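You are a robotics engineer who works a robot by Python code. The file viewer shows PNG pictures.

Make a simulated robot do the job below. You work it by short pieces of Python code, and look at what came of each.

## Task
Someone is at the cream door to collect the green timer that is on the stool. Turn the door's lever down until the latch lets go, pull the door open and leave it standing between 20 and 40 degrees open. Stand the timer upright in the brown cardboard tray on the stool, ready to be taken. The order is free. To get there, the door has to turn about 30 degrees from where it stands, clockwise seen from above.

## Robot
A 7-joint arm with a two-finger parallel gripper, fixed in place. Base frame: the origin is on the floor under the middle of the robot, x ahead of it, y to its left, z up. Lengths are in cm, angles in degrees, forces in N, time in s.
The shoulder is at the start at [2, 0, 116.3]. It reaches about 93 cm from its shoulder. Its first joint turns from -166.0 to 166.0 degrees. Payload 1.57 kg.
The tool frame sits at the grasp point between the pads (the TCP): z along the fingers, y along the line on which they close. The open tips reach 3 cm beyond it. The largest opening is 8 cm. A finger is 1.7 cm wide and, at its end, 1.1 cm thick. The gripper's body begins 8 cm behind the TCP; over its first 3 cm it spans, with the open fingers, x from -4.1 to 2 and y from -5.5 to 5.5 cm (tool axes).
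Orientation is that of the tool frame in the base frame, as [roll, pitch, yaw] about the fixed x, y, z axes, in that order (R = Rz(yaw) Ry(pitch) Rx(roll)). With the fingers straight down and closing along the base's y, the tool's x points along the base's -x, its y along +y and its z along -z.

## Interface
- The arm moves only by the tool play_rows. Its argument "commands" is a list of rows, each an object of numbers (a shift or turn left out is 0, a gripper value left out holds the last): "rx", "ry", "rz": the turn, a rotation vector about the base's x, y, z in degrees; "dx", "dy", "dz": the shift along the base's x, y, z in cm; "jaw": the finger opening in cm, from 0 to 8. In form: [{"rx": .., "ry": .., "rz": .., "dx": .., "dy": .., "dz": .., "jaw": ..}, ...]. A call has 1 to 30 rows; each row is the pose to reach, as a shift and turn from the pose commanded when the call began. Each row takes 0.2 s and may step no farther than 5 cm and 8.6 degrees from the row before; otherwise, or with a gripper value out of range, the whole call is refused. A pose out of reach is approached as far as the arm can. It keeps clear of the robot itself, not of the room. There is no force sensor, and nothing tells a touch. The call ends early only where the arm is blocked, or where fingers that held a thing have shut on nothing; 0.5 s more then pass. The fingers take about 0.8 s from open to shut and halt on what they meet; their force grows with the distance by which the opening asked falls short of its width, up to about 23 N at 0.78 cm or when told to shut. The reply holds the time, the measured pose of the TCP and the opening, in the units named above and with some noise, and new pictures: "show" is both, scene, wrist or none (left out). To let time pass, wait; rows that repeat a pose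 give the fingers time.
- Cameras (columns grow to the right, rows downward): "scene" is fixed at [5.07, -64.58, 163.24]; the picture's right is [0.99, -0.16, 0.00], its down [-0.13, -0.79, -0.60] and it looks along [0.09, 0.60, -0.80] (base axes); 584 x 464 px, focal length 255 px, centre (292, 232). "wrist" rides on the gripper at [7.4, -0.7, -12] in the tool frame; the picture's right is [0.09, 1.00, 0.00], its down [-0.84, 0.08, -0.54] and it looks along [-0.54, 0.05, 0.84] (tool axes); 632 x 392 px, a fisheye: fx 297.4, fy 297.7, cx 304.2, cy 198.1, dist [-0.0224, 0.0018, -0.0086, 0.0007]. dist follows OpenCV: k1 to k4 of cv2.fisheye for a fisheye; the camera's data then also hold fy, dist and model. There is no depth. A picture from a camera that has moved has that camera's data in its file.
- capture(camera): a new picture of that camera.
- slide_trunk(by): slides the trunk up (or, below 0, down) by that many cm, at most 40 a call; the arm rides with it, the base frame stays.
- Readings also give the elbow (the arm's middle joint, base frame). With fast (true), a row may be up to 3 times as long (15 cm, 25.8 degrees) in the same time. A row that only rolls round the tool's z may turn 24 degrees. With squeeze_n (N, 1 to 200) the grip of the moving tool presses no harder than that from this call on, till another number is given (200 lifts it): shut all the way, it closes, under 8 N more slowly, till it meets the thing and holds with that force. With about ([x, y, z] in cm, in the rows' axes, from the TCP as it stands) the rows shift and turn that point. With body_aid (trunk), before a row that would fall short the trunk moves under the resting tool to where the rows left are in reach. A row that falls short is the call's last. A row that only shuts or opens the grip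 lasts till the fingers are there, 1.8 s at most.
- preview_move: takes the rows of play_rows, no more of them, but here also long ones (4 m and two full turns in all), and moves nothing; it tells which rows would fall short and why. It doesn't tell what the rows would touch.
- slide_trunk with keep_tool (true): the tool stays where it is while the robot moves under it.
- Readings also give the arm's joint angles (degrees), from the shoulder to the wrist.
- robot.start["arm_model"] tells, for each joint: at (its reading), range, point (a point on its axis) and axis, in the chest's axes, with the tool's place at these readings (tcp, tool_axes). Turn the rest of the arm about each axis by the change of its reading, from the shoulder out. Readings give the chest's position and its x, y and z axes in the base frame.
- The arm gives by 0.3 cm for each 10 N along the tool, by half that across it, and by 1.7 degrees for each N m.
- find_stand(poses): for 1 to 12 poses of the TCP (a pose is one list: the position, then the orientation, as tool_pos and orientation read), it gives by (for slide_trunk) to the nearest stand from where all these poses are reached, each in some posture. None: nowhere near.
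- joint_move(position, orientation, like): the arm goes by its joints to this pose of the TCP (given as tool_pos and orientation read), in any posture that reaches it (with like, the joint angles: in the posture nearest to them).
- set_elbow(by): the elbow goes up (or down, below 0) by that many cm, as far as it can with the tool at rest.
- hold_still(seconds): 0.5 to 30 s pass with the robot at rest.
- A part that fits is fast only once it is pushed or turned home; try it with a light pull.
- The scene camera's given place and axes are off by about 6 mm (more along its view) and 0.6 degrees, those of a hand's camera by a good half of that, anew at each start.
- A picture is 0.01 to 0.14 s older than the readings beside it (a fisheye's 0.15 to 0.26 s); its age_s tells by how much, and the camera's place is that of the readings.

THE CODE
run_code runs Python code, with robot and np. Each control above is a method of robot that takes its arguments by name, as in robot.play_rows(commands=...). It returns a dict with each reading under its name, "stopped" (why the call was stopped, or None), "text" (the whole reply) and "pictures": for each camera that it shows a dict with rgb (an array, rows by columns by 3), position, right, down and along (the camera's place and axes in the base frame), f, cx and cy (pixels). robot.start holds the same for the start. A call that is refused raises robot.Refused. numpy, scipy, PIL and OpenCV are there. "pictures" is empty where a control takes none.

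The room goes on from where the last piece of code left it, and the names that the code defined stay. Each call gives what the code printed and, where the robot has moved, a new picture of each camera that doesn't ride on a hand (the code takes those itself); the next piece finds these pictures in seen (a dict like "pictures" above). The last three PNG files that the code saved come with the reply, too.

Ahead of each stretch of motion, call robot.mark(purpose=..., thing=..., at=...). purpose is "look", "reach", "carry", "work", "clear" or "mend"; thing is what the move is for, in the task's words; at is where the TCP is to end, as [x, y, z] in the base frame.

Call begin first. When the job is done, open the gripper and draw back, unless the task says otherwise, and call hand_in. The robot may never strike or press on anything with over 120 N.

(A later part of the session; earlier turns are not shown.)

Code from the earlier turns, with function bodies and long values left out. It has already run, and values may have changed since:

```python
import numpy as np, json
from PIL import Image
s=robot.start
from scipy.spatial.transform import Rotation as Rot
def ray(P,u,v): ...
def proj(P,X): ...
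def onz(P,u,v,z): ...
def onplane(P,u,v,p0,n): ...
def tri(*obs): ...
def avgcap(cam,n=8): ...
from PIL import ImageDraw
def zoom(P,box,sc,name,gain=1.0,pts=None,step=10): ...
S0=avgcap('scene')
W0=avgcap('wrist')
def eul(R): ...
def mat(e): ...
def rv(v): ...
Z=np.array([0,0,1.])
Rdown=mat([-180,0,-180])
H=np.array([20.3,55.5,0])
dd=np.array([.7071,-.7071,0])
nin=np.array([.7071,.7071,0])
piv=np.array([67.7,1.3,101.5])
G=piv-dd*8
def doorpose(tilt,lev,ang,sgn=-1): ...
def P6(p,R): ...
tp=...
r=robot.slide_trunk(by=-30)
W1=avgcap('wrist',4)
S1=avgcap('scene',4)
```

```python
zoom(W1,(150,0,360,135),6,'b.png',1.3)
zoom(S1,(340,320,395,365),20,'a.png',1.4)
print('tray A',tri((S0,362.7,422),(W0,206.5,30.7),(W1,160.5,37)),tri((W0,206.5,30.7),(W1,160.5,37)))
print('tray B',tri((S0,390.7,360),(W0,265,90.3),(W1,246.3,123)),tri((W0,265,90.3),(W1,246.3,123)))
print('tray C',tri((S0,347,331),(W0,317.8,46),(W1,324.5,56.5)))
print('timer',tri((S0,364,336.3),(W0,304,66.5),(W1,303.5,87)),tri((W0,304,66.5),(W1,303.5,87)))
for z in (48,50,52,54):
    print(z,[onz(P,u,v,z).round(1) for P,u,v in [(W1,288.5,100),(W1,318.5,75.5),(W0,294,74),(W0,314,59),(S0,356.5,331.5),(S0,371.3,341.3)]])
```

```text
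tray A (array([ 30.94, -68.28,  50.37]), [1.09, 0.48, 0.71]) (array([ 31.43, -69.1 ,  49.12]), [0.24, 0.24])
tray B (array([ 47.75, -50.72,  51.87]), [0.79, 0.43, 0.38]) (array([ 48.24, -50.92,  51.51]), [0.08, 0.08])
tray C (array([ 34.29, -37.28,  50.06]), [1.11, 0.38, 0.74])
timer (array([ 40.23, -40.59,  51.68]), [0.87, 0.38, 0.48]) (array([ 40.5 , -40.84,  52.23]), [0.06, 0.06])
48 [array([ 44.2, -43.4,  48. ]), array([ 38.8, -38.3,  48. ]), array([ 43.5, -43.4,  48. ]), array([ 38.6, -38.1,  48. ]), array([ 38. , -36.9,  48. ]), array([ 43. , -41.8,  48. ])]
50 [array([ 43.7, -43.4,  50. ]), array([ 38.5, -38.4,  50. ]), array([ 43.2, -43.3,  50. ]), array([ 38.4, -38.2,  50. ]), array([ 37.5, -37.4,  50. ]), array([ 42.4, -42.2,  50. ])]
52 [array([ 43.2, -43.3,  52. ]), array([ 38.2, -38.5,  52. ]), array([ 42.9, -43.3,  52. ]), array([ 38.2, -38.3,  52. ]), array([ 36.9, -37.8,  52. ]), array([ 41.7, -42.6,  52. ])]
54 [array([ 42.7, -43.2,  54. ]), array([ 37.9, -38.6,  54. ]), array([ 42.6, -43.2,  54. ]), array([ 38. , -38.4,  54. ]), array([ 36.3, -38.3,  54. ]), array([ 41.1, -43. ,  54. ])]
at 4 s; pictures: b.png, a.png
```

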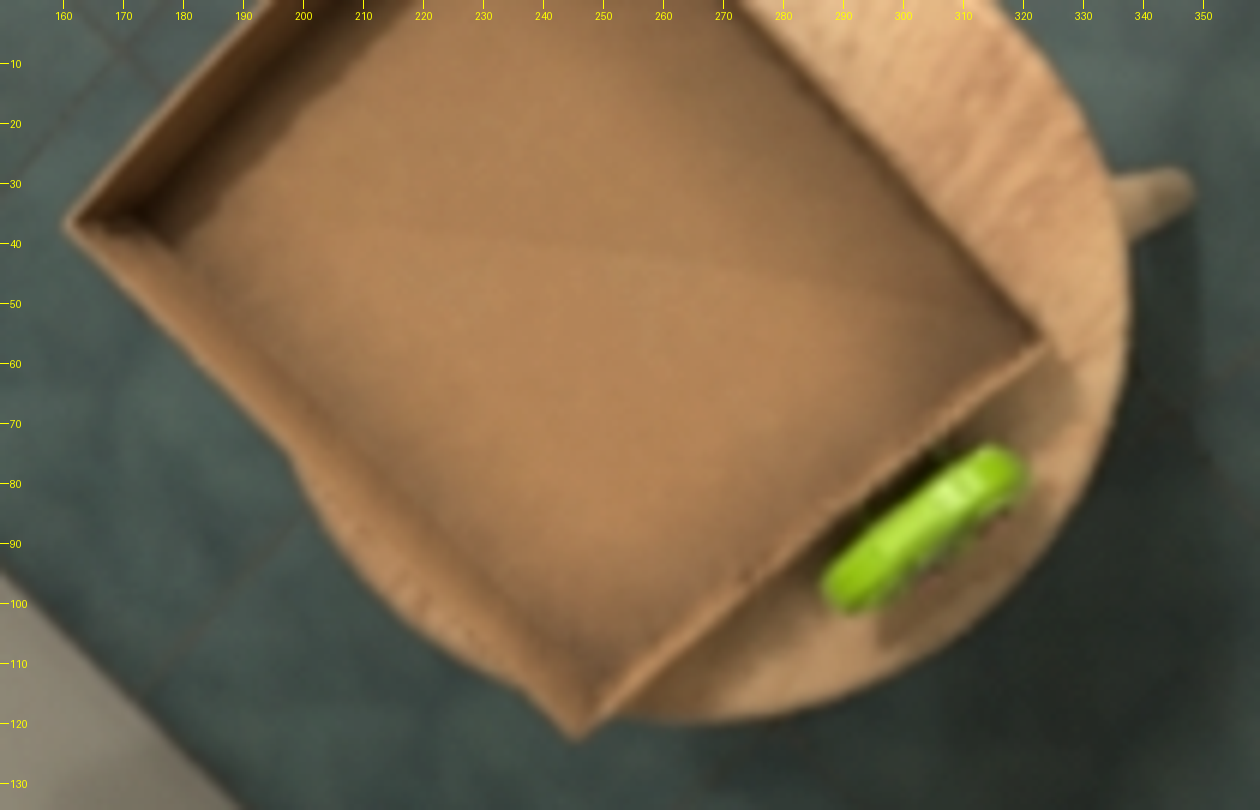

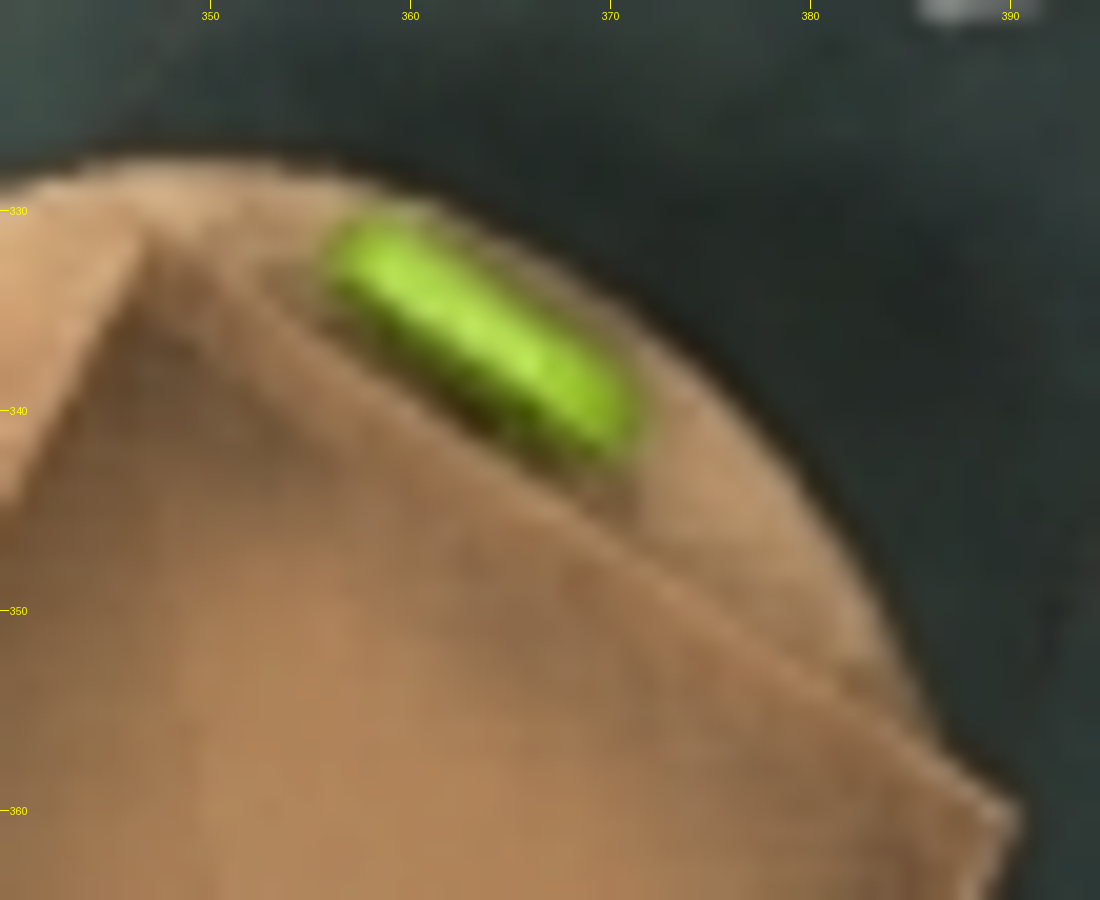

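```python
from scipy.spatial.transform import Slerp
cur={'p':np.array(r['tool_pos']),'R':mat(r['orientation'])}
def rows_from(poses):
    rows=[]
    for q in poses:
        p,R=q[0],q[1]
        d=np.array(p)-cur['p']; w=Rot.from_matrix(R@cur['R'].T).as_rotvec(degrees=True)
        row=dict(dx=float(d[0]),dy=float(d[1]),dz=float(d[2]),rx=float(w[0]),ry=float(w[1]),rz=float(w[2]))
        if len(q)>2 and q[2] is not None: row['jaw']=float(q[2])
        rows.append(row)
    return rows
def play(poses,**kw):
    global last
    res=robot.play_rows(commands=rows_from(poses),**kw); last=res
    print(res['text'])
    err=np.array(res['tool_pos'])-poses[-1][0]
    print('stopped',res['stopped'],'err',err.round(2),Rot.from_matrix(mat(res['orientation'])@poses[-1][1].T).as_rotvec(degrees=True).round(2))
    if res['stopped'] is None: cur['p']=np.array(poses[-1][0],float);cur['R']=poses[-1][1]
    else: cur['p']=np.array(res['tool_pos']);cur['R']=mat(res['orientation'])
    return res
def ease(n,a=0.3):
    t=np.arange(1,n+1)/n; v=1/(1-a)
    return np.where(t<a,v*t*t/(2*a),np.where(t>1-a,1-v*(1-t)**2/(2*a),v*(t-a/2)))
def line(p1,R1,n,jaw=None,p0=None,R0=None):
    p0=cur['p'] if p0 is None else p0; R0=cur['R'] if R0 is None else R0
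    sl=Slerp([0,1],Rot.from_matrix([R0,R1]))
    return [(p0+(np.array(p1)-p0)*s,sl(min(s,1)).as_matrix(),jaw) for s in ease(n)]
Rt=rv(Z*45)@Rdown
ps=line([40.8,-40.7,60],Rt,12)
print(robot.preview_move(commands=rows_from(ps+[(np.array([40.8,-40.7,49]),Rt),(np.array([40.8,-40.7,59]),Rt),(np.array([33,-52,59]),Rt),(np.array([33,-52,49]),Rt)]))['text'])
play(ps)
robot.capture(camera='wrist')
W2=avgcap('wrist',4)
Image.fromarray(W2['rgb']).resize((632*2,392*2),Image.LANCZOS).save('w.png')
c=proj(W2,[40.6,-40.8,51]).astype(int);print(c)
zoom(W2,(c[0]-70,c[1]-50,c[0]+70,c[1]+50),9,'a.png',1.3)
```

```text
every row is in reach
time_s: 6.9
tool_pos: [40.73, -40.92, 59.86]
orientation: [179.6, 0.1, -134.9]
finger_gap: 8.02
joint angles: [57.0, 54.3, 15.9, 84.3, -18.5, 44.4, -79.2]
elbow: [19.24, -25.57, 104.73]
joints allow a turn about the tool's z of: [300.0, -120.0]
trunk travel left (down, up): [-4.3, 43.7]
chest position: [-0.05, 0.05, 86.33]
chest axes: [[1.0, 0.0, 0.0], [0.0, 1.0, 0.0], [0.0, 0.0, 1.0]]
stopped None err [-0.07 -0.22 -0.14] [0.35 0.21 0.1 ]
[303 128]
at 7 s; pictures: scene, w.png, a.png
```

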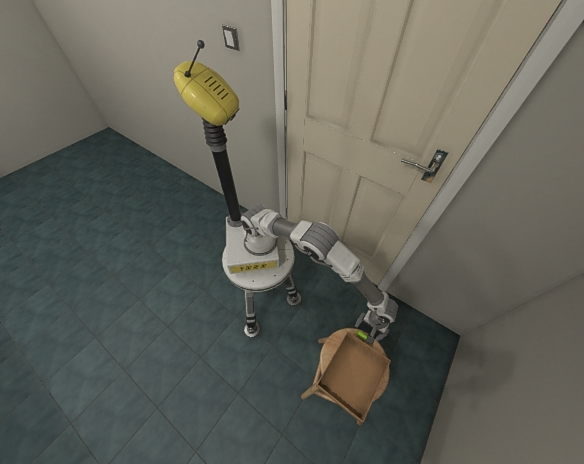

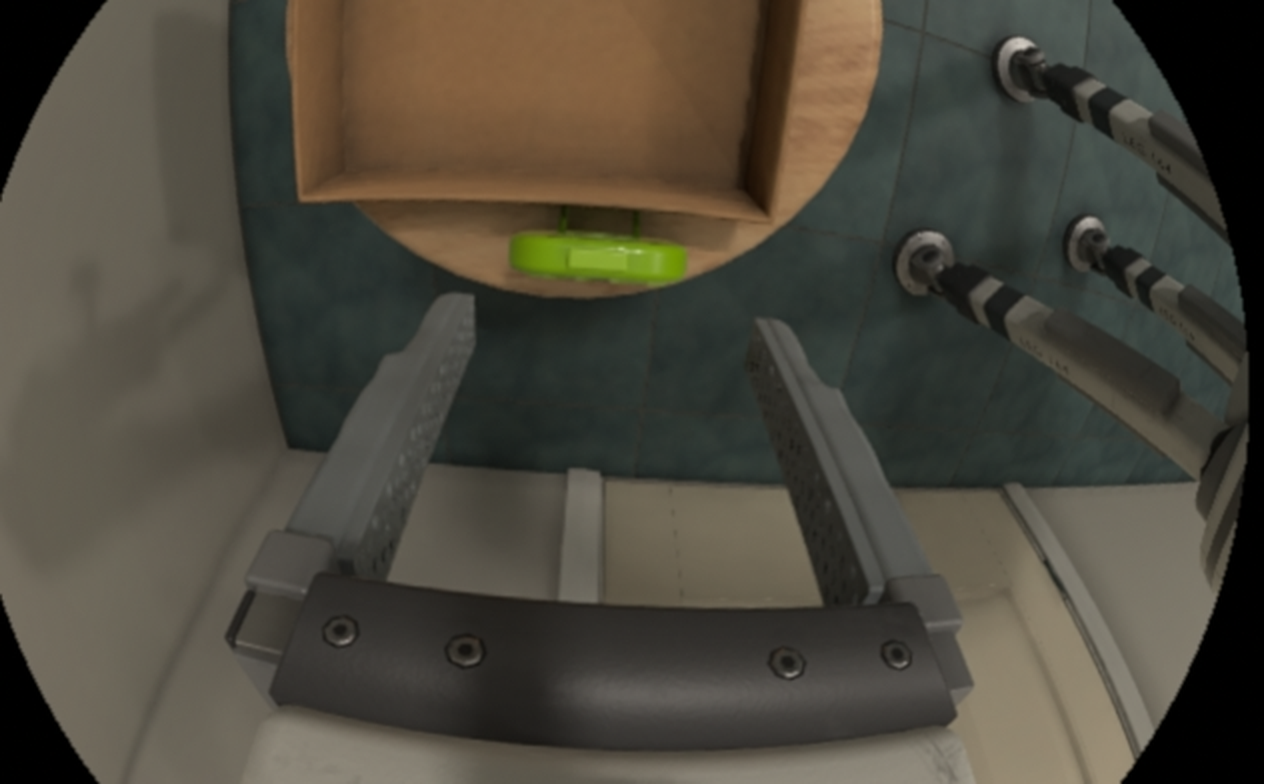

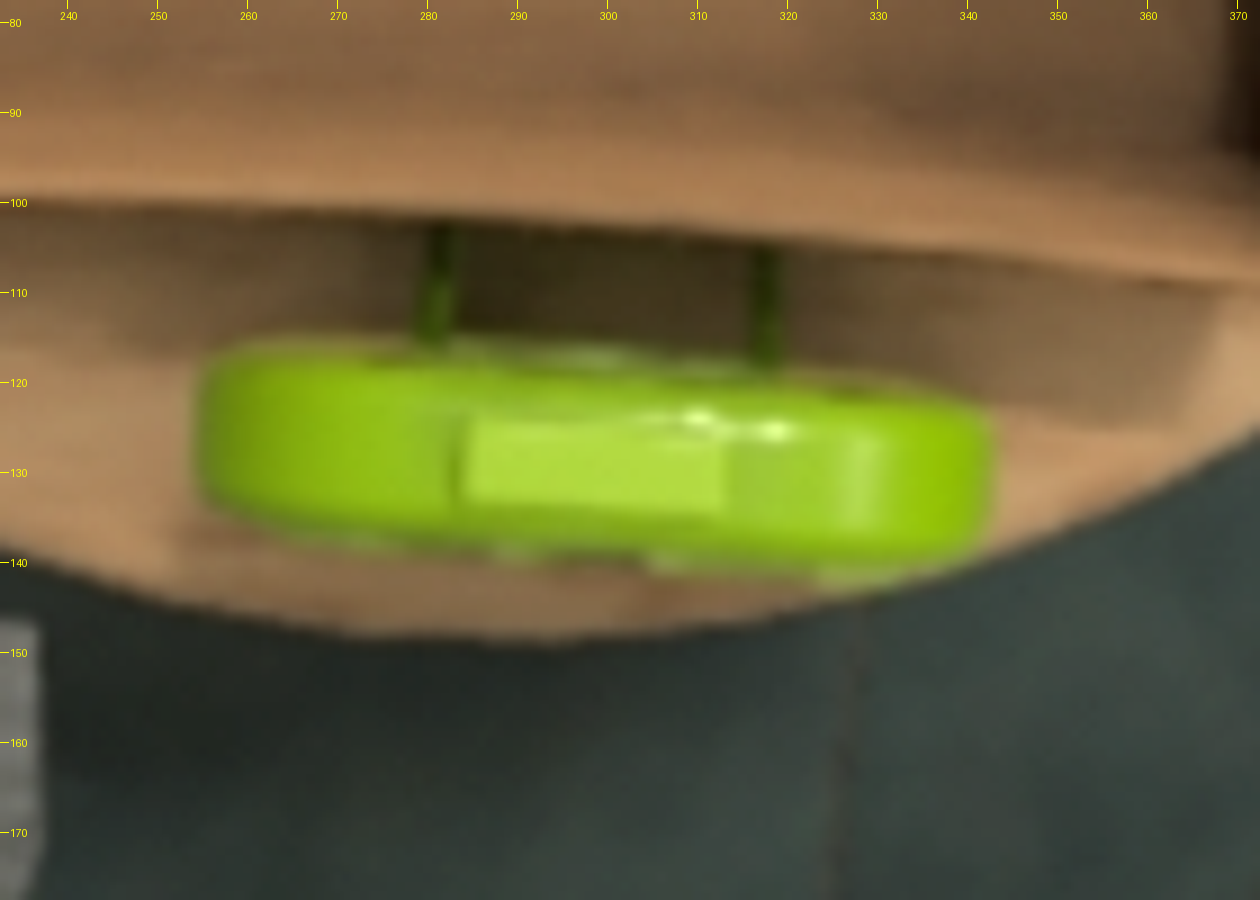

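```python
print(W2['position'],W1['position'],W0['position'])
print('L',tri((W2,254,125.5),(W1,288.5,100),(W0,294,74)))
print('R',tri((W2,343,130.5),(W1,318.5,75.5),(W0,314,59)))
print('top',tri((W2,298.5,129.5),(W1,301.5,86)))
print('B',tri((W0,265,90.3),(W1,246.3,123),(W2,149.5,100.7)))
print('C',tri((W0,317.8,46),(W1,324.5,56.5),(W2,386.5,111.5)))
zoom(W2,(135,0,300,150),7,'a.png',1.4)
zoom(W2,(290,0,455,150),7,'b.png',1.4)
# stool rim circle from all views
def toolpt(P,X): 
    return (mat(last['orientation']).T@(np.array(X)-np.array(last['tool_pos']))).round(2)
Rm=mat(last['orientation']);pm=np.array(last['tool_pos'])
pts=[pm+Rm@np.array([x,y,3]) for x in(-.85,.85) for y in (-4.01,4.01,-5.1,5.1)]
zoom(W2,(195,110,415,200),6,'c.png',1.4,pts=pts)
```

```text
[ 35.91 -46.59  71.99] [ 30.07 -41.68 103.81] [ 30.02 -41.64 133.67]
L (array([ 43.13, -43.35,  51.4 ]), [0.08, 0.19, 0.16])
R (array([ 38.49, -38.31,  49.75]), [0.04, 0.1, 0.14])
top (array([ 40.48, -41.28,  52.28]), [0.13, 0.13])
B (array([ 48.69, -51.08,  49.84]), [0.15, 0.16, 0.15])
C (array([ 34.73, -37.65,  50.14]), [0.22, 0.16, 0.08])
at 7 s; pictures: a.png, b.png, c.png
```

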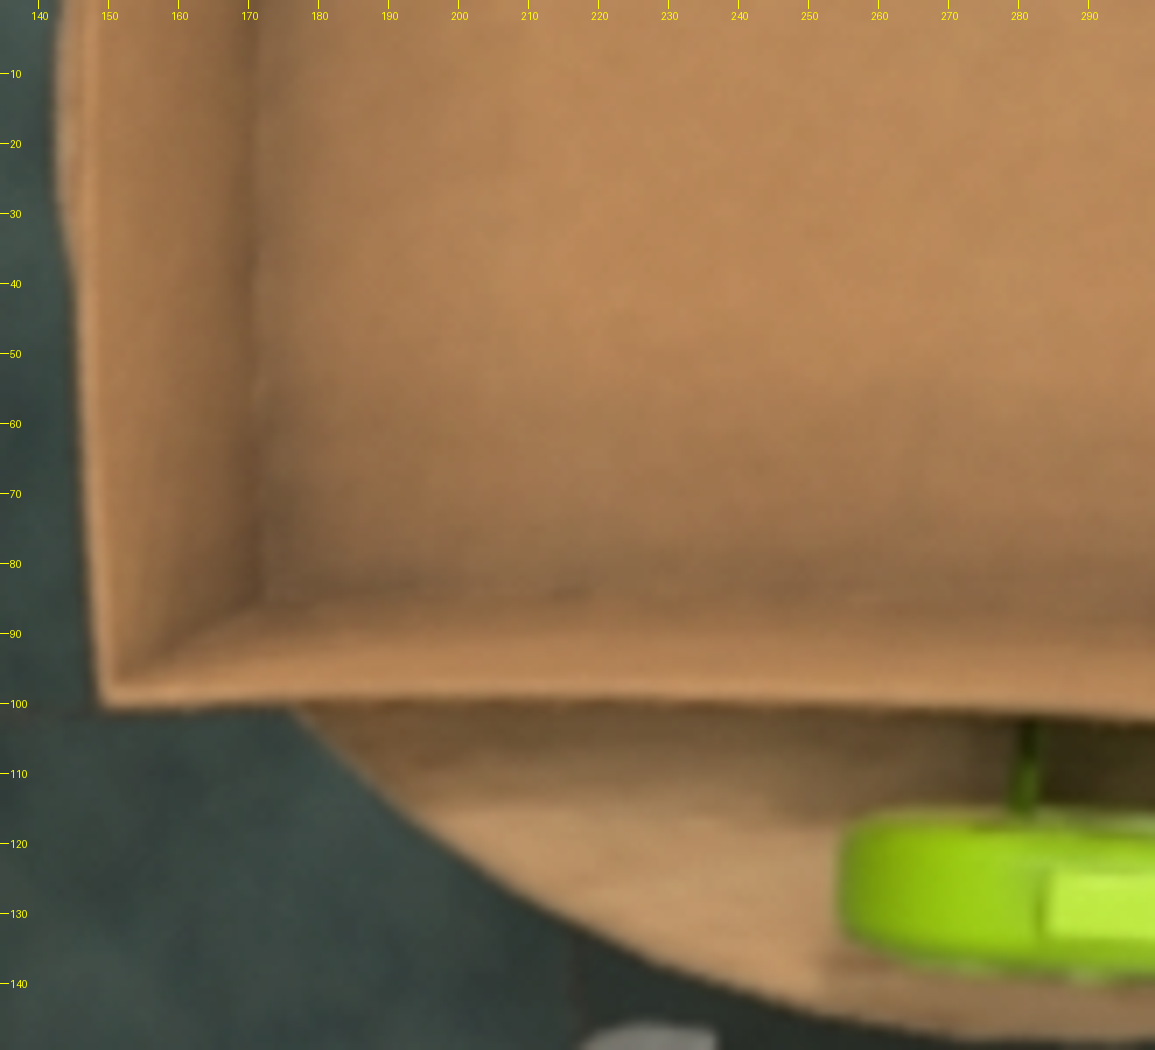

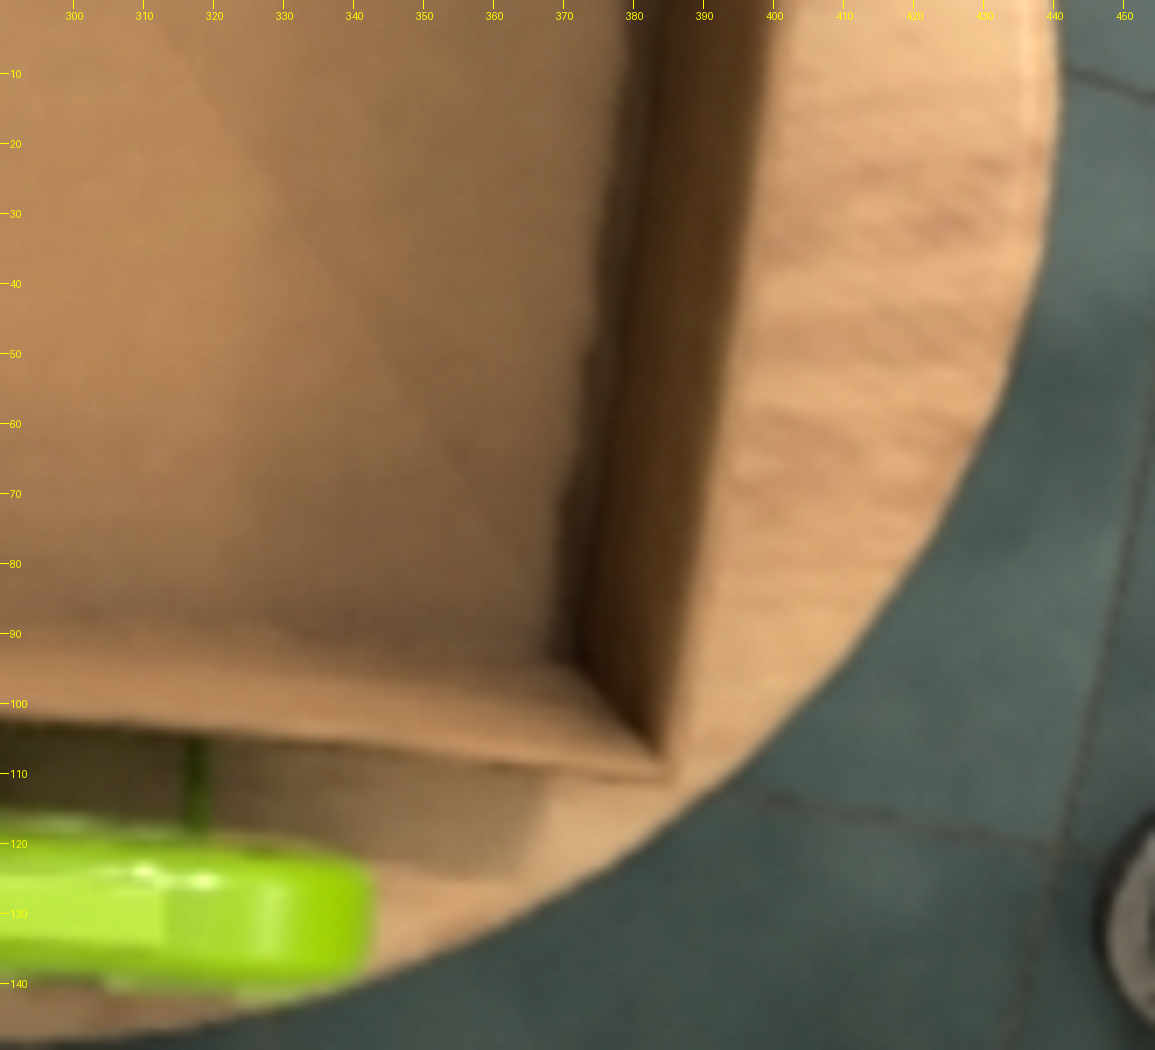

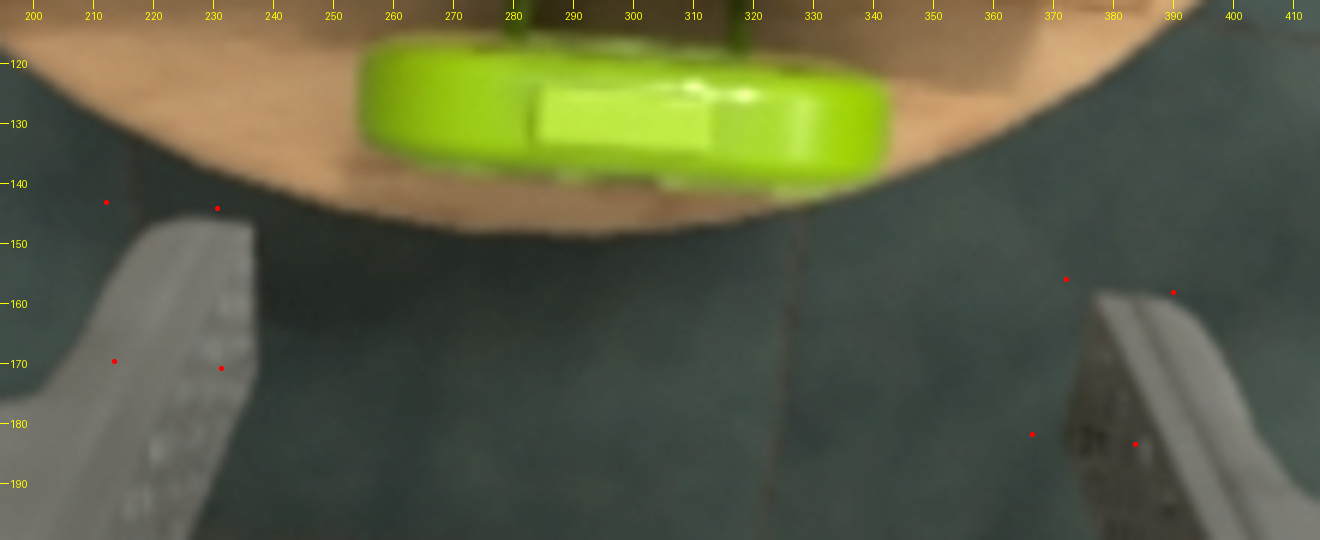

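```python
def tiles(items,name,half=12,sc=12,gain=1.5,cols=5):
    n=len(items);rows=(n+cols-1)//cols;T=2*half*sc
    im=Image.new('RGB',(cols*T,rows*T))
    for i,(P,u,v) in enumerate(items):
        u0,v0=int(round(u)),int(round(v))
        A=np.pad(P['rgb'],((half,half),(half,half),(0,0)))
        a=np.clip(A[v0:v0+2*half,u0:u0+2*half].astype(float)*gain,0,255).astype(np.uint8)
        t=Image.fromarray(a).resize((T,T),Image.BICUBIC);d=ImageDraw.Draw(t)
        X=(u-u0+half+.5)*sc;Y=(v-v0+half+.5)*sc
        d.ellipse([X-2,Y-2,X+2,Y+2],fill='red');d.text((3,3),f'{i}: {u:.1f},{v:.1f}',fill='yellow');d.rectangle([0,0,T-1,T-1],outline='black')
        im.paste(t,((i%cols)*T,(i//cols)*T))
    im.save(name)
obs={
'corner':[(S0,459.3,334.5),(W0,296.3,196.3),(W1,295,232.5),(W2,143.5,223.5)],
'frameR':[(S0,384,291.7),(W0,371.5,140.5),(W2,284,234)],
'frameL':[(S0,377.5,288),(W0,380,135.5),(W2,300,235)],
'frameHR':[(W0,505,47),(W1,543,58.5),(W2,510,242)],
'frameHL':[(W0,499.5,51.5),(W1,537,63),(W2,503,242)],
'A':[(S0,362.7,422),(W0,206.5,30.7),(W1,160.5,37)],
'B':[(S0,390.7,360),(W0,265,90.3),(W1,245.6,123),(W2,148.7,100.9)],
'C':[(S0,347,331),(W0,317.8,46),(W1,324.5,56.5),(W2,386.5,111.5)],
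'key':[(S0,428.7,174.5),(W0,489.6,278.6),(W1,538,389)],
'plBL':[(S0,420.3,179.2),(W0,491.2,264),(W1,542,370.5)],
'plBR':[(S1,430,183),(W0,477.7,273),(W1,525,380)],
'tip':[(S0,401,159.7),(W0,538,255.5)],
}
al=[o for v in obs.values() for o in v]
tiles(al[:20],'a.png');tiles(al[20:],'b.png')
```

```text
at 7 s; pictures: a.png, b.png
```

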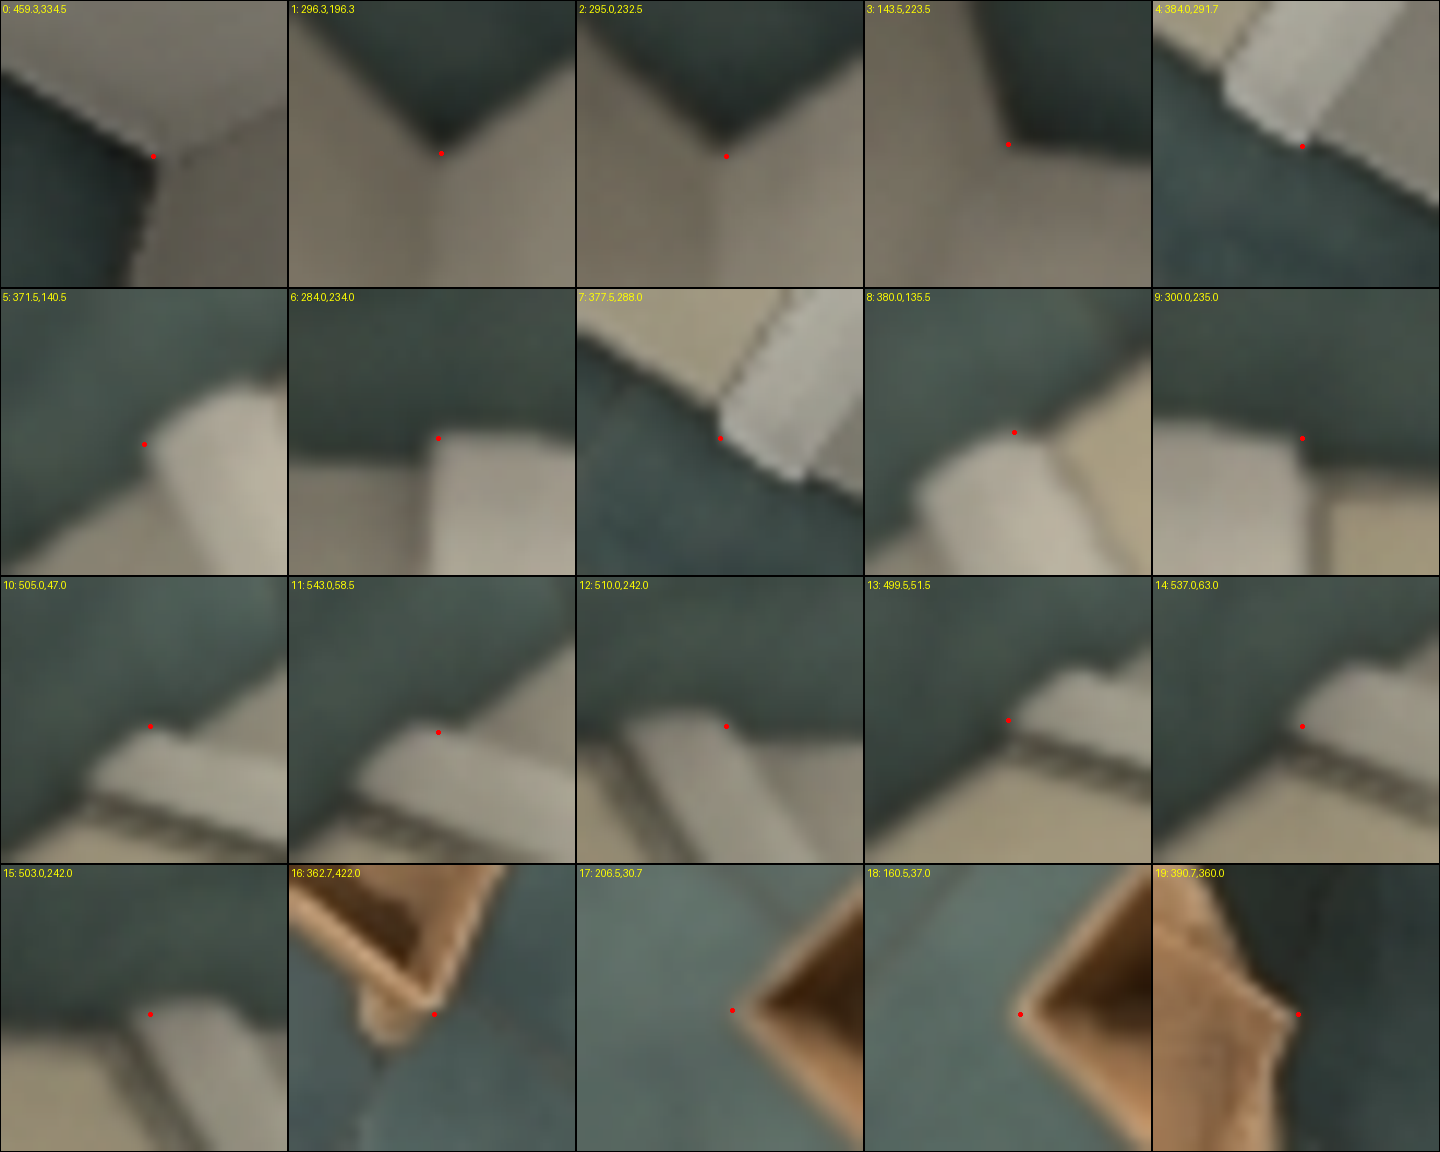

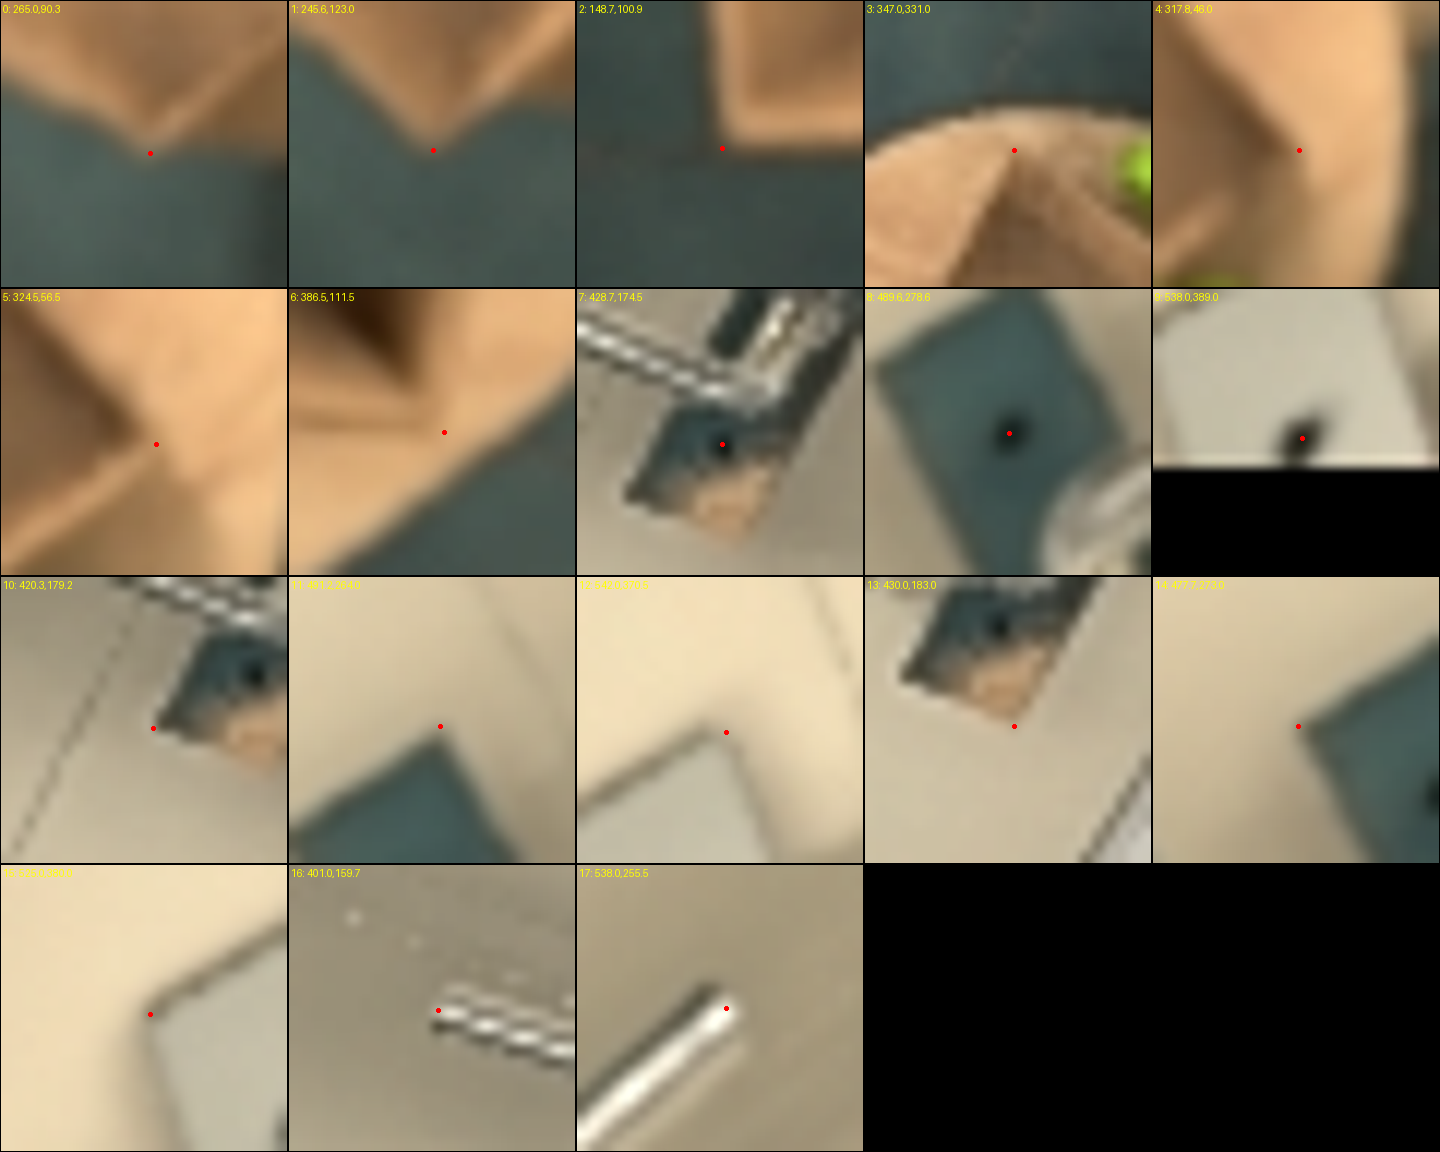

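```python
from scipy.optimize import least_squares
obs['corner']=[(S0,459.8,334.7),(W0,296.3,196.5),(W1,295,232.5),(W2,143.5,223.8)]
obs['frameR'][2]=(W2,283.6,233.5)
obs['frameHR']=[(W0,505,47),(W1,542,57.5),(W2,509,240.7)]
obs['frameHL']=[(W0,499.5,51.5),(W1,535.7,62.8),(W2,501.2,241.7)]
obs['A'][2]=(W1,159.7,36.7)
obs['plBL'][2]=(W1,541,369.5);obs['plBR'][2]=(W1,524.2,379.3);obs['key'][2]=(W1,537.8,389.3)
floor={'corner','frameR','frameL','frameHR','frameHL'}
def corr(P,c):
    Q=dict(P);R=np.c_[P['right'],P['down'],P['along']]
    Q['position']=P['position']+R@c[:3];R2=R@rv(c[3:6])
    Q['right'],Q['down'],Q['along']=R2.T
    return Q
tipobs=[((.85,-4.01,3),(236.7,146.7)),((-.85,-4.01,3),(237.5,171.5)),((.85,4.01,3),(377,158.3)),((-.85,4.01,3),(372,183))]
Wt=dict(s['pictures'].get('wrist',W0)); 
# nominal camera in tool frame
Wt=dict(W0);Wt['position']=np.mean([Rdown.T@(W0['position']-np.array(s['tool_pos'])),Rdown.T@(W1['position']-np.array(r['tool_pos'])),Rm.T@(W2['position']-pm)],0)
for k in('right','down','along'):Wt[k]=Rdown.T@W0[k]
print(Rdown.T@(W0['position']-np.array(s['tool_pos'])),Rdown.T@(W1['position']-np.array(r['tool_pos'])),Rm.T@(W2['position']-pm))
Wt['position']=np.array([7.44,-.7,-12.04])
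def bundle():
    global cw,cs,PT
    names=list(obs)
    views=[]
    for v in obs.values():
        for P,_,_ in v:
            if P.get('model') and not any(P is q for q in views): views.append(P)
    x0=np.r_[np.zeros(12+6*len(views)),np.concatenate([tri(*obs[n])[0] for n in names])]
    nv=12+6*len(views)
    def res(x):
        o=list(x[:3]/.3)+list(x[3:6]/.35)+list(x[6:9]/np.array([.5,.5,.9]))+list(x[9:12]/.6)+list(x[12:nv]/.06)
        for i,n in enumerate(names):
            X=x[nv+3*i:nv+3*i+3]
            for P,u,v in obs[n]:
                if P.get('model'):
                    j=[k for k,q in enumerate(views) if q is P][0]; Q=corr(P,x[:6]+x[12+6*j:18+6*j])
                else: Q=corr(P,x[6:12])
                o+=list((proj(Q,X)-[u,v])/.5)
            if n in floor:o.append(X[2]/.1)
        for X,uv in tipobs:o+=list((proj(corr(Wt,x[:6]),X)-uv)/np.array([.7,1.5]))
        return np.array(o)
    f=least_squares(res,x0,loss='soft_l1');cw=f.x[:6];cs=f.x[6:12]
    print(cw.round(2),cs.round(2),np.sqrt(np.mean(f.fun**2)),np.abs(f.fun).max())
    PT={n:f.x[nv+3*i:nv+3*i+3] for i,n in enumerate(names)}
    for n in names:print(n,PT[n].round(2))
    print(f.fun[-8:].round(1))
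bundle()
def C(P): return corr(P,cw if P.get('model') else cs)
def ctri(*o): return tri(*[(C(P),u,v) for P,u,v in o])
print('L',ctri((W2,254,125.5),(W1,288.5,100),(W0,294,74)))
print('R',ctri((W2,343,130.5),(W1,318.5,75.5),(W0,314,59)))
print('top',ctri((W2,298.5,129.5),(W1,301.5,86)))
# stool circle
so=[(W2,[(176,100.5),(200,121.5),(230,138.5),(290,149),(360,132),(400,104),(420,81),(434,50),(440.5,10),(142.5,15)]),(W1,[(338,50),(335,70),(324,93.5),(300,112),(270,120),(200,80),(316,0)]),(W0,[(327,42),(320,66),(300,84.5),(278,90.5),(240,73),(317,15)]),(S0,[(349,327.5),(389,372),(380,396),(319.8,356),(330,335),(380,343.3)])]
def rs(x):
    return [np.linalg.norm(onz(C(P),u,v,x[2])[:2]-x[:2])-x[3] for P,l in so for u,v in l]
f=least_squares(rs,[34,-50,45,15]);print('stool',f.x.round(2),f.fun.round(1))
for z in (44,45,45.5,46,47):print(z,onz(C(W2),172,85,z).round(1),onz(C(W2),372,94.5,z).round(1),onz(C(W1),175,37,z).round(1))
```

```text
[  7.54  -0.7  -12.09] [  7.61  -0.74 -12.07] [  7.39740572  -0.50330651 -12.14673912]
[-0.06 -0.05 -0.25 -0.29 -0.14  0.08] [ 0.34  0.07 -1.06 -0.28  0.23 -0.51] 0.7686456777861314 5.951424467489769
corner [116.19 -38.16  -0.  ]
frameR [79.98 -4.19 -0.  ]
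frameL [76.48 -0.5  -0.  ]
frameHR [ 1.615e+01  5.908e+01 -1.000e-02]
frameHL [19.74 55.92 -0.  ]
A [ 31.5  -69.12  49.73]
B [ 48.92 -51.34  49.98]
C [ 34.96 -37.72  50.04]
key [72.15  4.91 96.43]
plBL [70.97  6.53 92.82]
plBR [74.02  4.07 92.65]
tip [ 60.     8.83 102.01]
[ 0.4 -0.2 -0.1  0.9  0.1 -0.1 -0.9  0.3]
L (array([ 43.37, -43.5 ,  51.22]), [0.09, 0.16, 0.07])
R (array([ 38.63, -38.47,  50.07]), [0.05, 0.08, 0.07])
top (array([ 40.54, -41.43,  52.54]), [0.1, 0.1])
stool [ 35.49 -49.29  44.12  14.55] [-0.1 -0.1  0.  -0.  -0.1 -0.   0.1 -0.   0.  -0.2 -0.1 -0.1  0.3  0.2
  0.1  0.2 -0.  -0.1 -0.2 -0.2  0.  -0.2 -0.   0.1 -0.   0.1  0.1  0.
  0.3]
44 [ 49.  -51.4  44. ] [ 34.8 -37.5  44. ] [ 32.2 -68.4  44. ]
45 [ 48.6 -51.3  45. ] [ 34.8 -37.8  45. ] [ 32.1 -68.   45. ]
45.5 [ 48.3 -51.2  45.5] [ 34.8 -38.   45.5] [ 32.1 -67.7  45.5]
46 [ 48.1 -51.1  46. ] [ 34.8 -38.1  46. ] [ 32.1 -67.5  46. ]
47 [ 47.6 -50.9  47. ] [ 34.9 -38.5  47. ] [ 32.1 -67.1  47. ]
at 7 s; pictures: none, as the robot has not moved
```

```python
Rn=np.c_[Wt['right'],Wt['down'],Wt['along']]
def toolpose(P):
    R=np.c_[P['right'],P['down'],P['along']]@Rn.T
    return P['position']-R@Wt['position'],R
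for P in (W0,W1,W2):
    p,R=toolpose(P);print(p.round(2),eul(R).round(2))
for i in range(3):
    q=robot.capture(camera='wrist');print(q['pictures']['wrist']['position'],q['pictures']['wrist']['along'],list(q))
for z in (52.5,50,49,48.5,48,45):
    L=onz(C(W2),254,125.5,z);R_=onz(C(W2),343,130.7,z)
    zt=59.9-z
    Lt=onz(C(Wt),254,125.5,zt);Rt_=onz(C(Wt),343,130.7,zt)
    print(z,((L+R_)/2).round(2),np.linalg.norm(L-R_).round(2),np.degrees(np.arctan2(*(L-R_)[[1,0]])).round(1),'tool',Lt.round(2),Rt_.round(2))
a=onz(C(W2),284,133,52.5);b=onz(C(W2),313,135,52.5);print(a,b,np.degrees(np.arctan2(*(a-b)[[1,0]])))
a=onz(C(W2),270,117,51.5);b=onz(C(W2),328,121.5,51.5);print(a,b,np.degrees(np.arctan2(*(a-b)[[1,0]])))
print('rim in tool',onz(C(Wt),254,100.2,9.9).round(2),onz(C(Wt),343,105.7,9.9).round(2))
print('tray D',onz(C(S0),315.3,384.5,49.9))
```

```text
[ 37.46 -40.94 121.63] [-180.    0. -180.]
[ 37.53 -40.96  91.79] [-1.7994e+02  1.2000e-01 -1.7978e+02]
[ 40.61 -40.73  59.98] [ 1.7953e+02  1.5000e-01 -1.3481e+02]
[ 35.91 -46.59  71.99] [ 0.3419  0.4237 -0.8388] ['stopped', 'text', 'taken', 'pictures']
[ 35.91 -46.59  71.99] [ 0.3419  0.4237 -0.8388] ['stopped', 'text', 'taken', 'pictures']
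[ 35.91 -46.59  71.99] [ 0.3419  0.4237 -0.8388] ['stopped', 'text', 'taken', 'pictures']
52.5 [ 40.55 -41.53  52.5 ] 6.26 -43.6 tool [ 0.58 -3.71  7.4 ] [0.73 2.53 7.4 ]
50 [ 41.15 -40.87  50.  ] 7.06 -43.6 tool [-0.31 -4.09  9.9 ] [-0.15  2.95  9.9 ]
49 [ 41.39 -40.6   49.  ] 7.38 -43.6 tool [-0.67 -4.24 10.9 ] [-0.5   3.12 10.9 ]
48.5 [ 41.51 -40.47  48.5 ] 7.54 -43.6 tool [-0.85 -4.31 11.4 ] [-0.67  3.2  11.4 ]
48 [ 41.62 -40.33  48.  ] 7.69 -43.6 tool [-1.03 -4.38 11.9 ] [-0.85  3.28 11.9 ]
45 [ 42.34 -39.54  45.  ] 8.65 -43.6 tool [-2.11 -4.83 14.9 ] [-1.9   3.79 14.9 ]
[ 41.59677116 -41.88133738  52.5       ] [ 40.13101429 -40.45294426  52.5       ] -44.260347012804665
[ 41.83305474 -43.24035329  51.5       ] [ 38.83214832 -40.26760615  51.5       ] -44.72991472861165
rim in tool [ 1.77 -4.14  9.9 ] [1.9  2.66 9.9 ]
tray D [ 16.96024799 -55.10648618  49.9       ]
at 7 s; pictures: none, as the robot has not moved
```

```python
cur['p']=np.array([40.63,-40.73,60.0])
Rt=rv(Z*45.6)@Rdown
robot.mark(purpose='reach',thing='green timer',at=[41.4,-40.6,49.7])
play(line([41.42,-40.63,54.8],Rt,4))
W3=avgcap('wrist',4)
p,R=toolpose(W3);print(p.round(2),eul(R).round(2))
Image.fromarray(W3['rgb']).resize((632*2,392*2),Image.LANCZOS).save('w.png')
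zoom(W3,(215,105,395,205),8,'a.png',1.3)
```

```text
time_s: 8.1
tool_pos: [41.24, -40.61, 54.83]
orientation: [-179.8, 0.0, -134.4]
finger_gap: 8.02
joint angles: [55.1, 60.1, 14.4, 82.6, -19.8, 39.6, -78.1]
elbow: [21.61, -26.77, 101.22]
joints allow a turn about the tool's z of: [300.0, -120.0]
trunk travel left (down, up): [-4.3, 43.7]
chest position: [-0.05, 0.05, 86.33]
chest axes: [[1.0, 0.0, 0.0], [0.0, 1.0, 0.0], [0.0, 0.0, 1.0]]
stopped None err [-0.18  0.02  0.03] [-0.14 -0.14 -0.  ]
[ 41.4  -40.48  54.84] [-1.7974e+02 -6.0000e-02 -1.3444e+02]
at 8 s; pictures: scene, w.png, a.png
```

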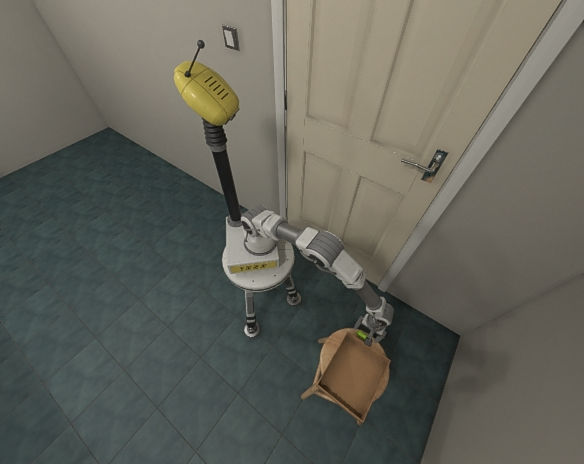

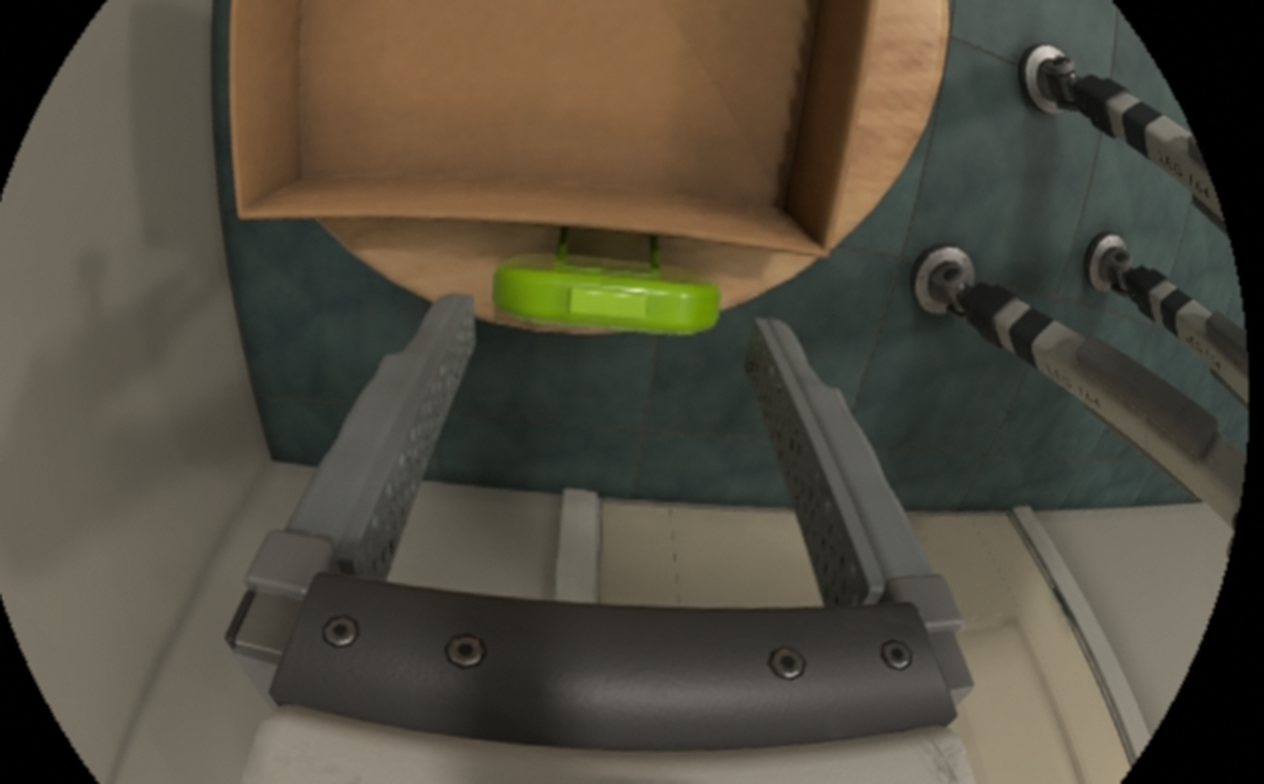

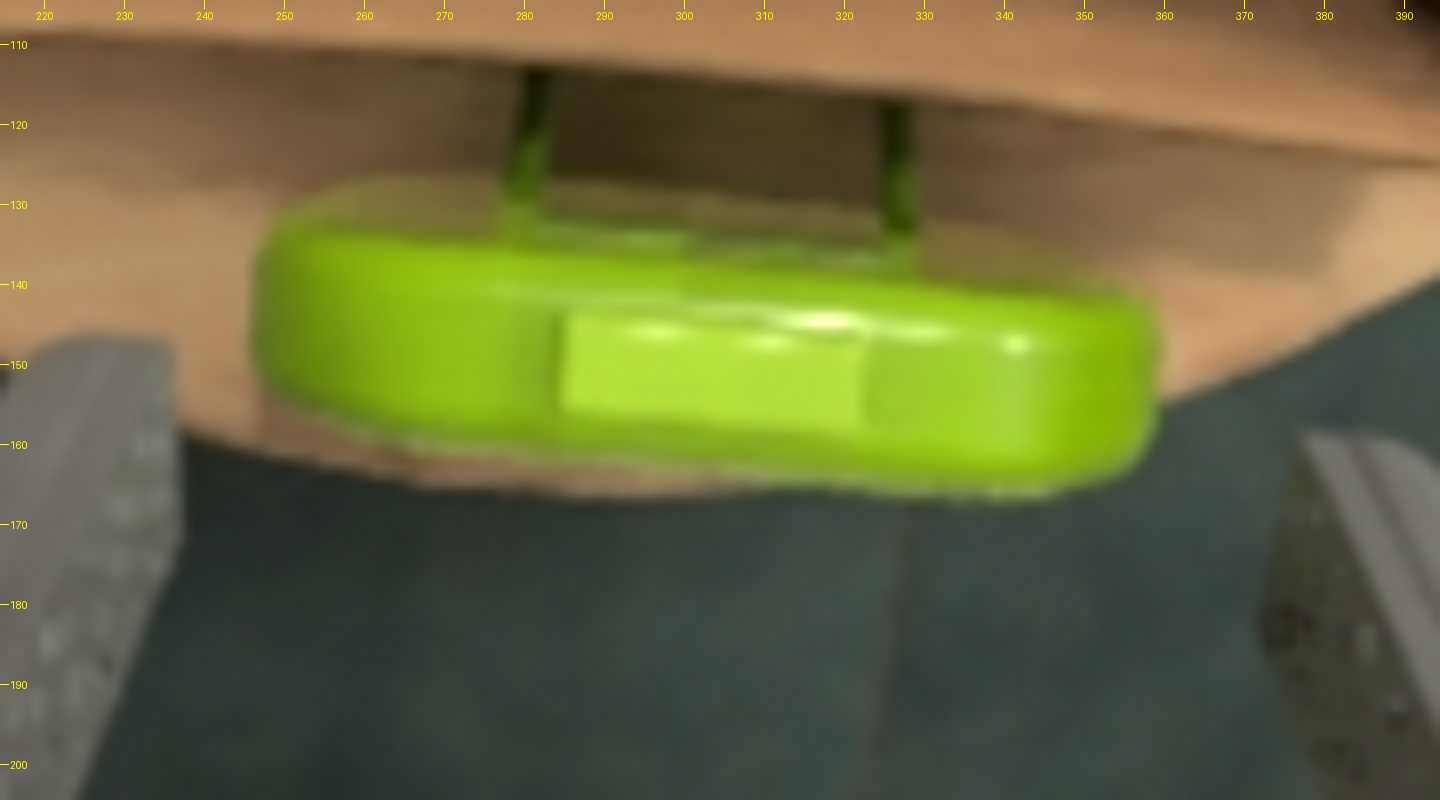

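```python
for z in (52.5,51,50,49,48.5,48):
    L=onz(C(W3),246,143.5,z);R_=onz(C(W3),359.7,151.5,z)
    zt=54.83-z
    Lt=onz(C(Wt),246,143.5,zt);Rt_=onz(C(Wt),359.7,151.5,zt)
    print(z,((L+R_)/2).round(2),np.linalg.norm(L-R_).round(2),np.degrees(np.arctan2(*(L-R_)[[1,0]])).round(1),'tool',Lt.round(2),Rt_.round(2))
print('top',ctri((W2,298.5,129.5),(W3,303.6,150.8),(W1,301.5,86)),ctri((W2,298.5,129.5),(W3,303.6,150.8)))
print(ctri((W2,148.7,100.9),(W3,118.7,109.7)),ctri((W2,172,85),(W3,150,90)),ctri((W2,372,94.5),(W3,392,106)))
```

```text
52.5 [ 40.66 -41.69  52.5 ] 6.13 -43.6 tool [ 1.35 -3.37  2.33] [1.43 2.75 2.33]
51 [ 41.08 -41.2   51.  ] 6.76 -43.6 tool [ 0.7  -3.64  3.83] [0.79 3.12 3.83]
50 [ 41.36 -40.88  50.  ] 7.18 -43.6 tool [ 0.27 -3.81  4.83] [0.36 3.36 4.83]
49 [ 41.64 -40.56  49.  ] 7.6 -43.6 tool [-0.16 -3.99  5.83] [-0.06  3.6   5.83]
48.5 [ 41.78 -40.4   48.5 ] 7.81 -43.6 tool [-0.37 -4.08  6.33] [-0.27  3.72  6.33]
48 [ 41.91 -40.23  48.  ] 8.02 -43.6 tool [-0.59 -4.17  6.83] [-0.49  3.85  6.83]
top (array([ 40.62, -41.45,  52.51]), [0.03, 0.16, 0.18]) (array([ 40.67, -41.51,  52.67]), [0.08, 0.08])
(array([ 47.8 , -50.85,  51.61]), [0.04, 0.04]) (array([ 46.87, -50.65,  48.63]), [0.01, 0.01]) (array([ 34.91, -37.55,  44.43]), [0.14, 0.14])
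at 8 s; pictures: none, as the robot has not moved
```

```python
p0=cur['p'].copy(); g=p0+np.array([.28,-.08,0]); g[2]=49.9
ps=[(np.array([g[0],g[1],z]),Rt,None) for z in (54.2,52.9,51.5,50.4,49.9)]
ps.append((g,Rt,0))
play(ps,squeeze_n=12)
W4=avgcap('wrist',4)
p,R=toolpose(W4);print(p.round(2),eul(R).round(2))
Image.fromarray(W4['rgb']).resize((632*2,392*2),Image.LANCZOS).save('w.png')
```

```text
time_s: 10.4
tool_pos: [41.69, -40.62, 49.83]
orientation: [-179.9, -0.1, -134.6]
finger_gap: 7.07
joint angles: [54.0, 66.5, 13.2, 78.9, -20.5, 36.8, -77.6]
elbow: [22.87, -27.57, 97.45]
joints allow a turn about the tool's z of: [300.0, -120.0]
trunk travel left (down, up): [-4.3, 43.7]
chest position: [-0.05, 0.05, 86.33]
chest axes: [[1.0, 0.0, 0.0], [0.0, 1.0, 0.0], [0.0, 0.0, 1.0]]
stopped None err [-0.01  0.09 -0.07] [-0.14 -0.   -0.2 ]
[ 41.69 -40.62  49.9 ] [-1.7999e+02  1.0000e-02 -1.3450e+02]
at 10 s; pictures: scene, w.png
```

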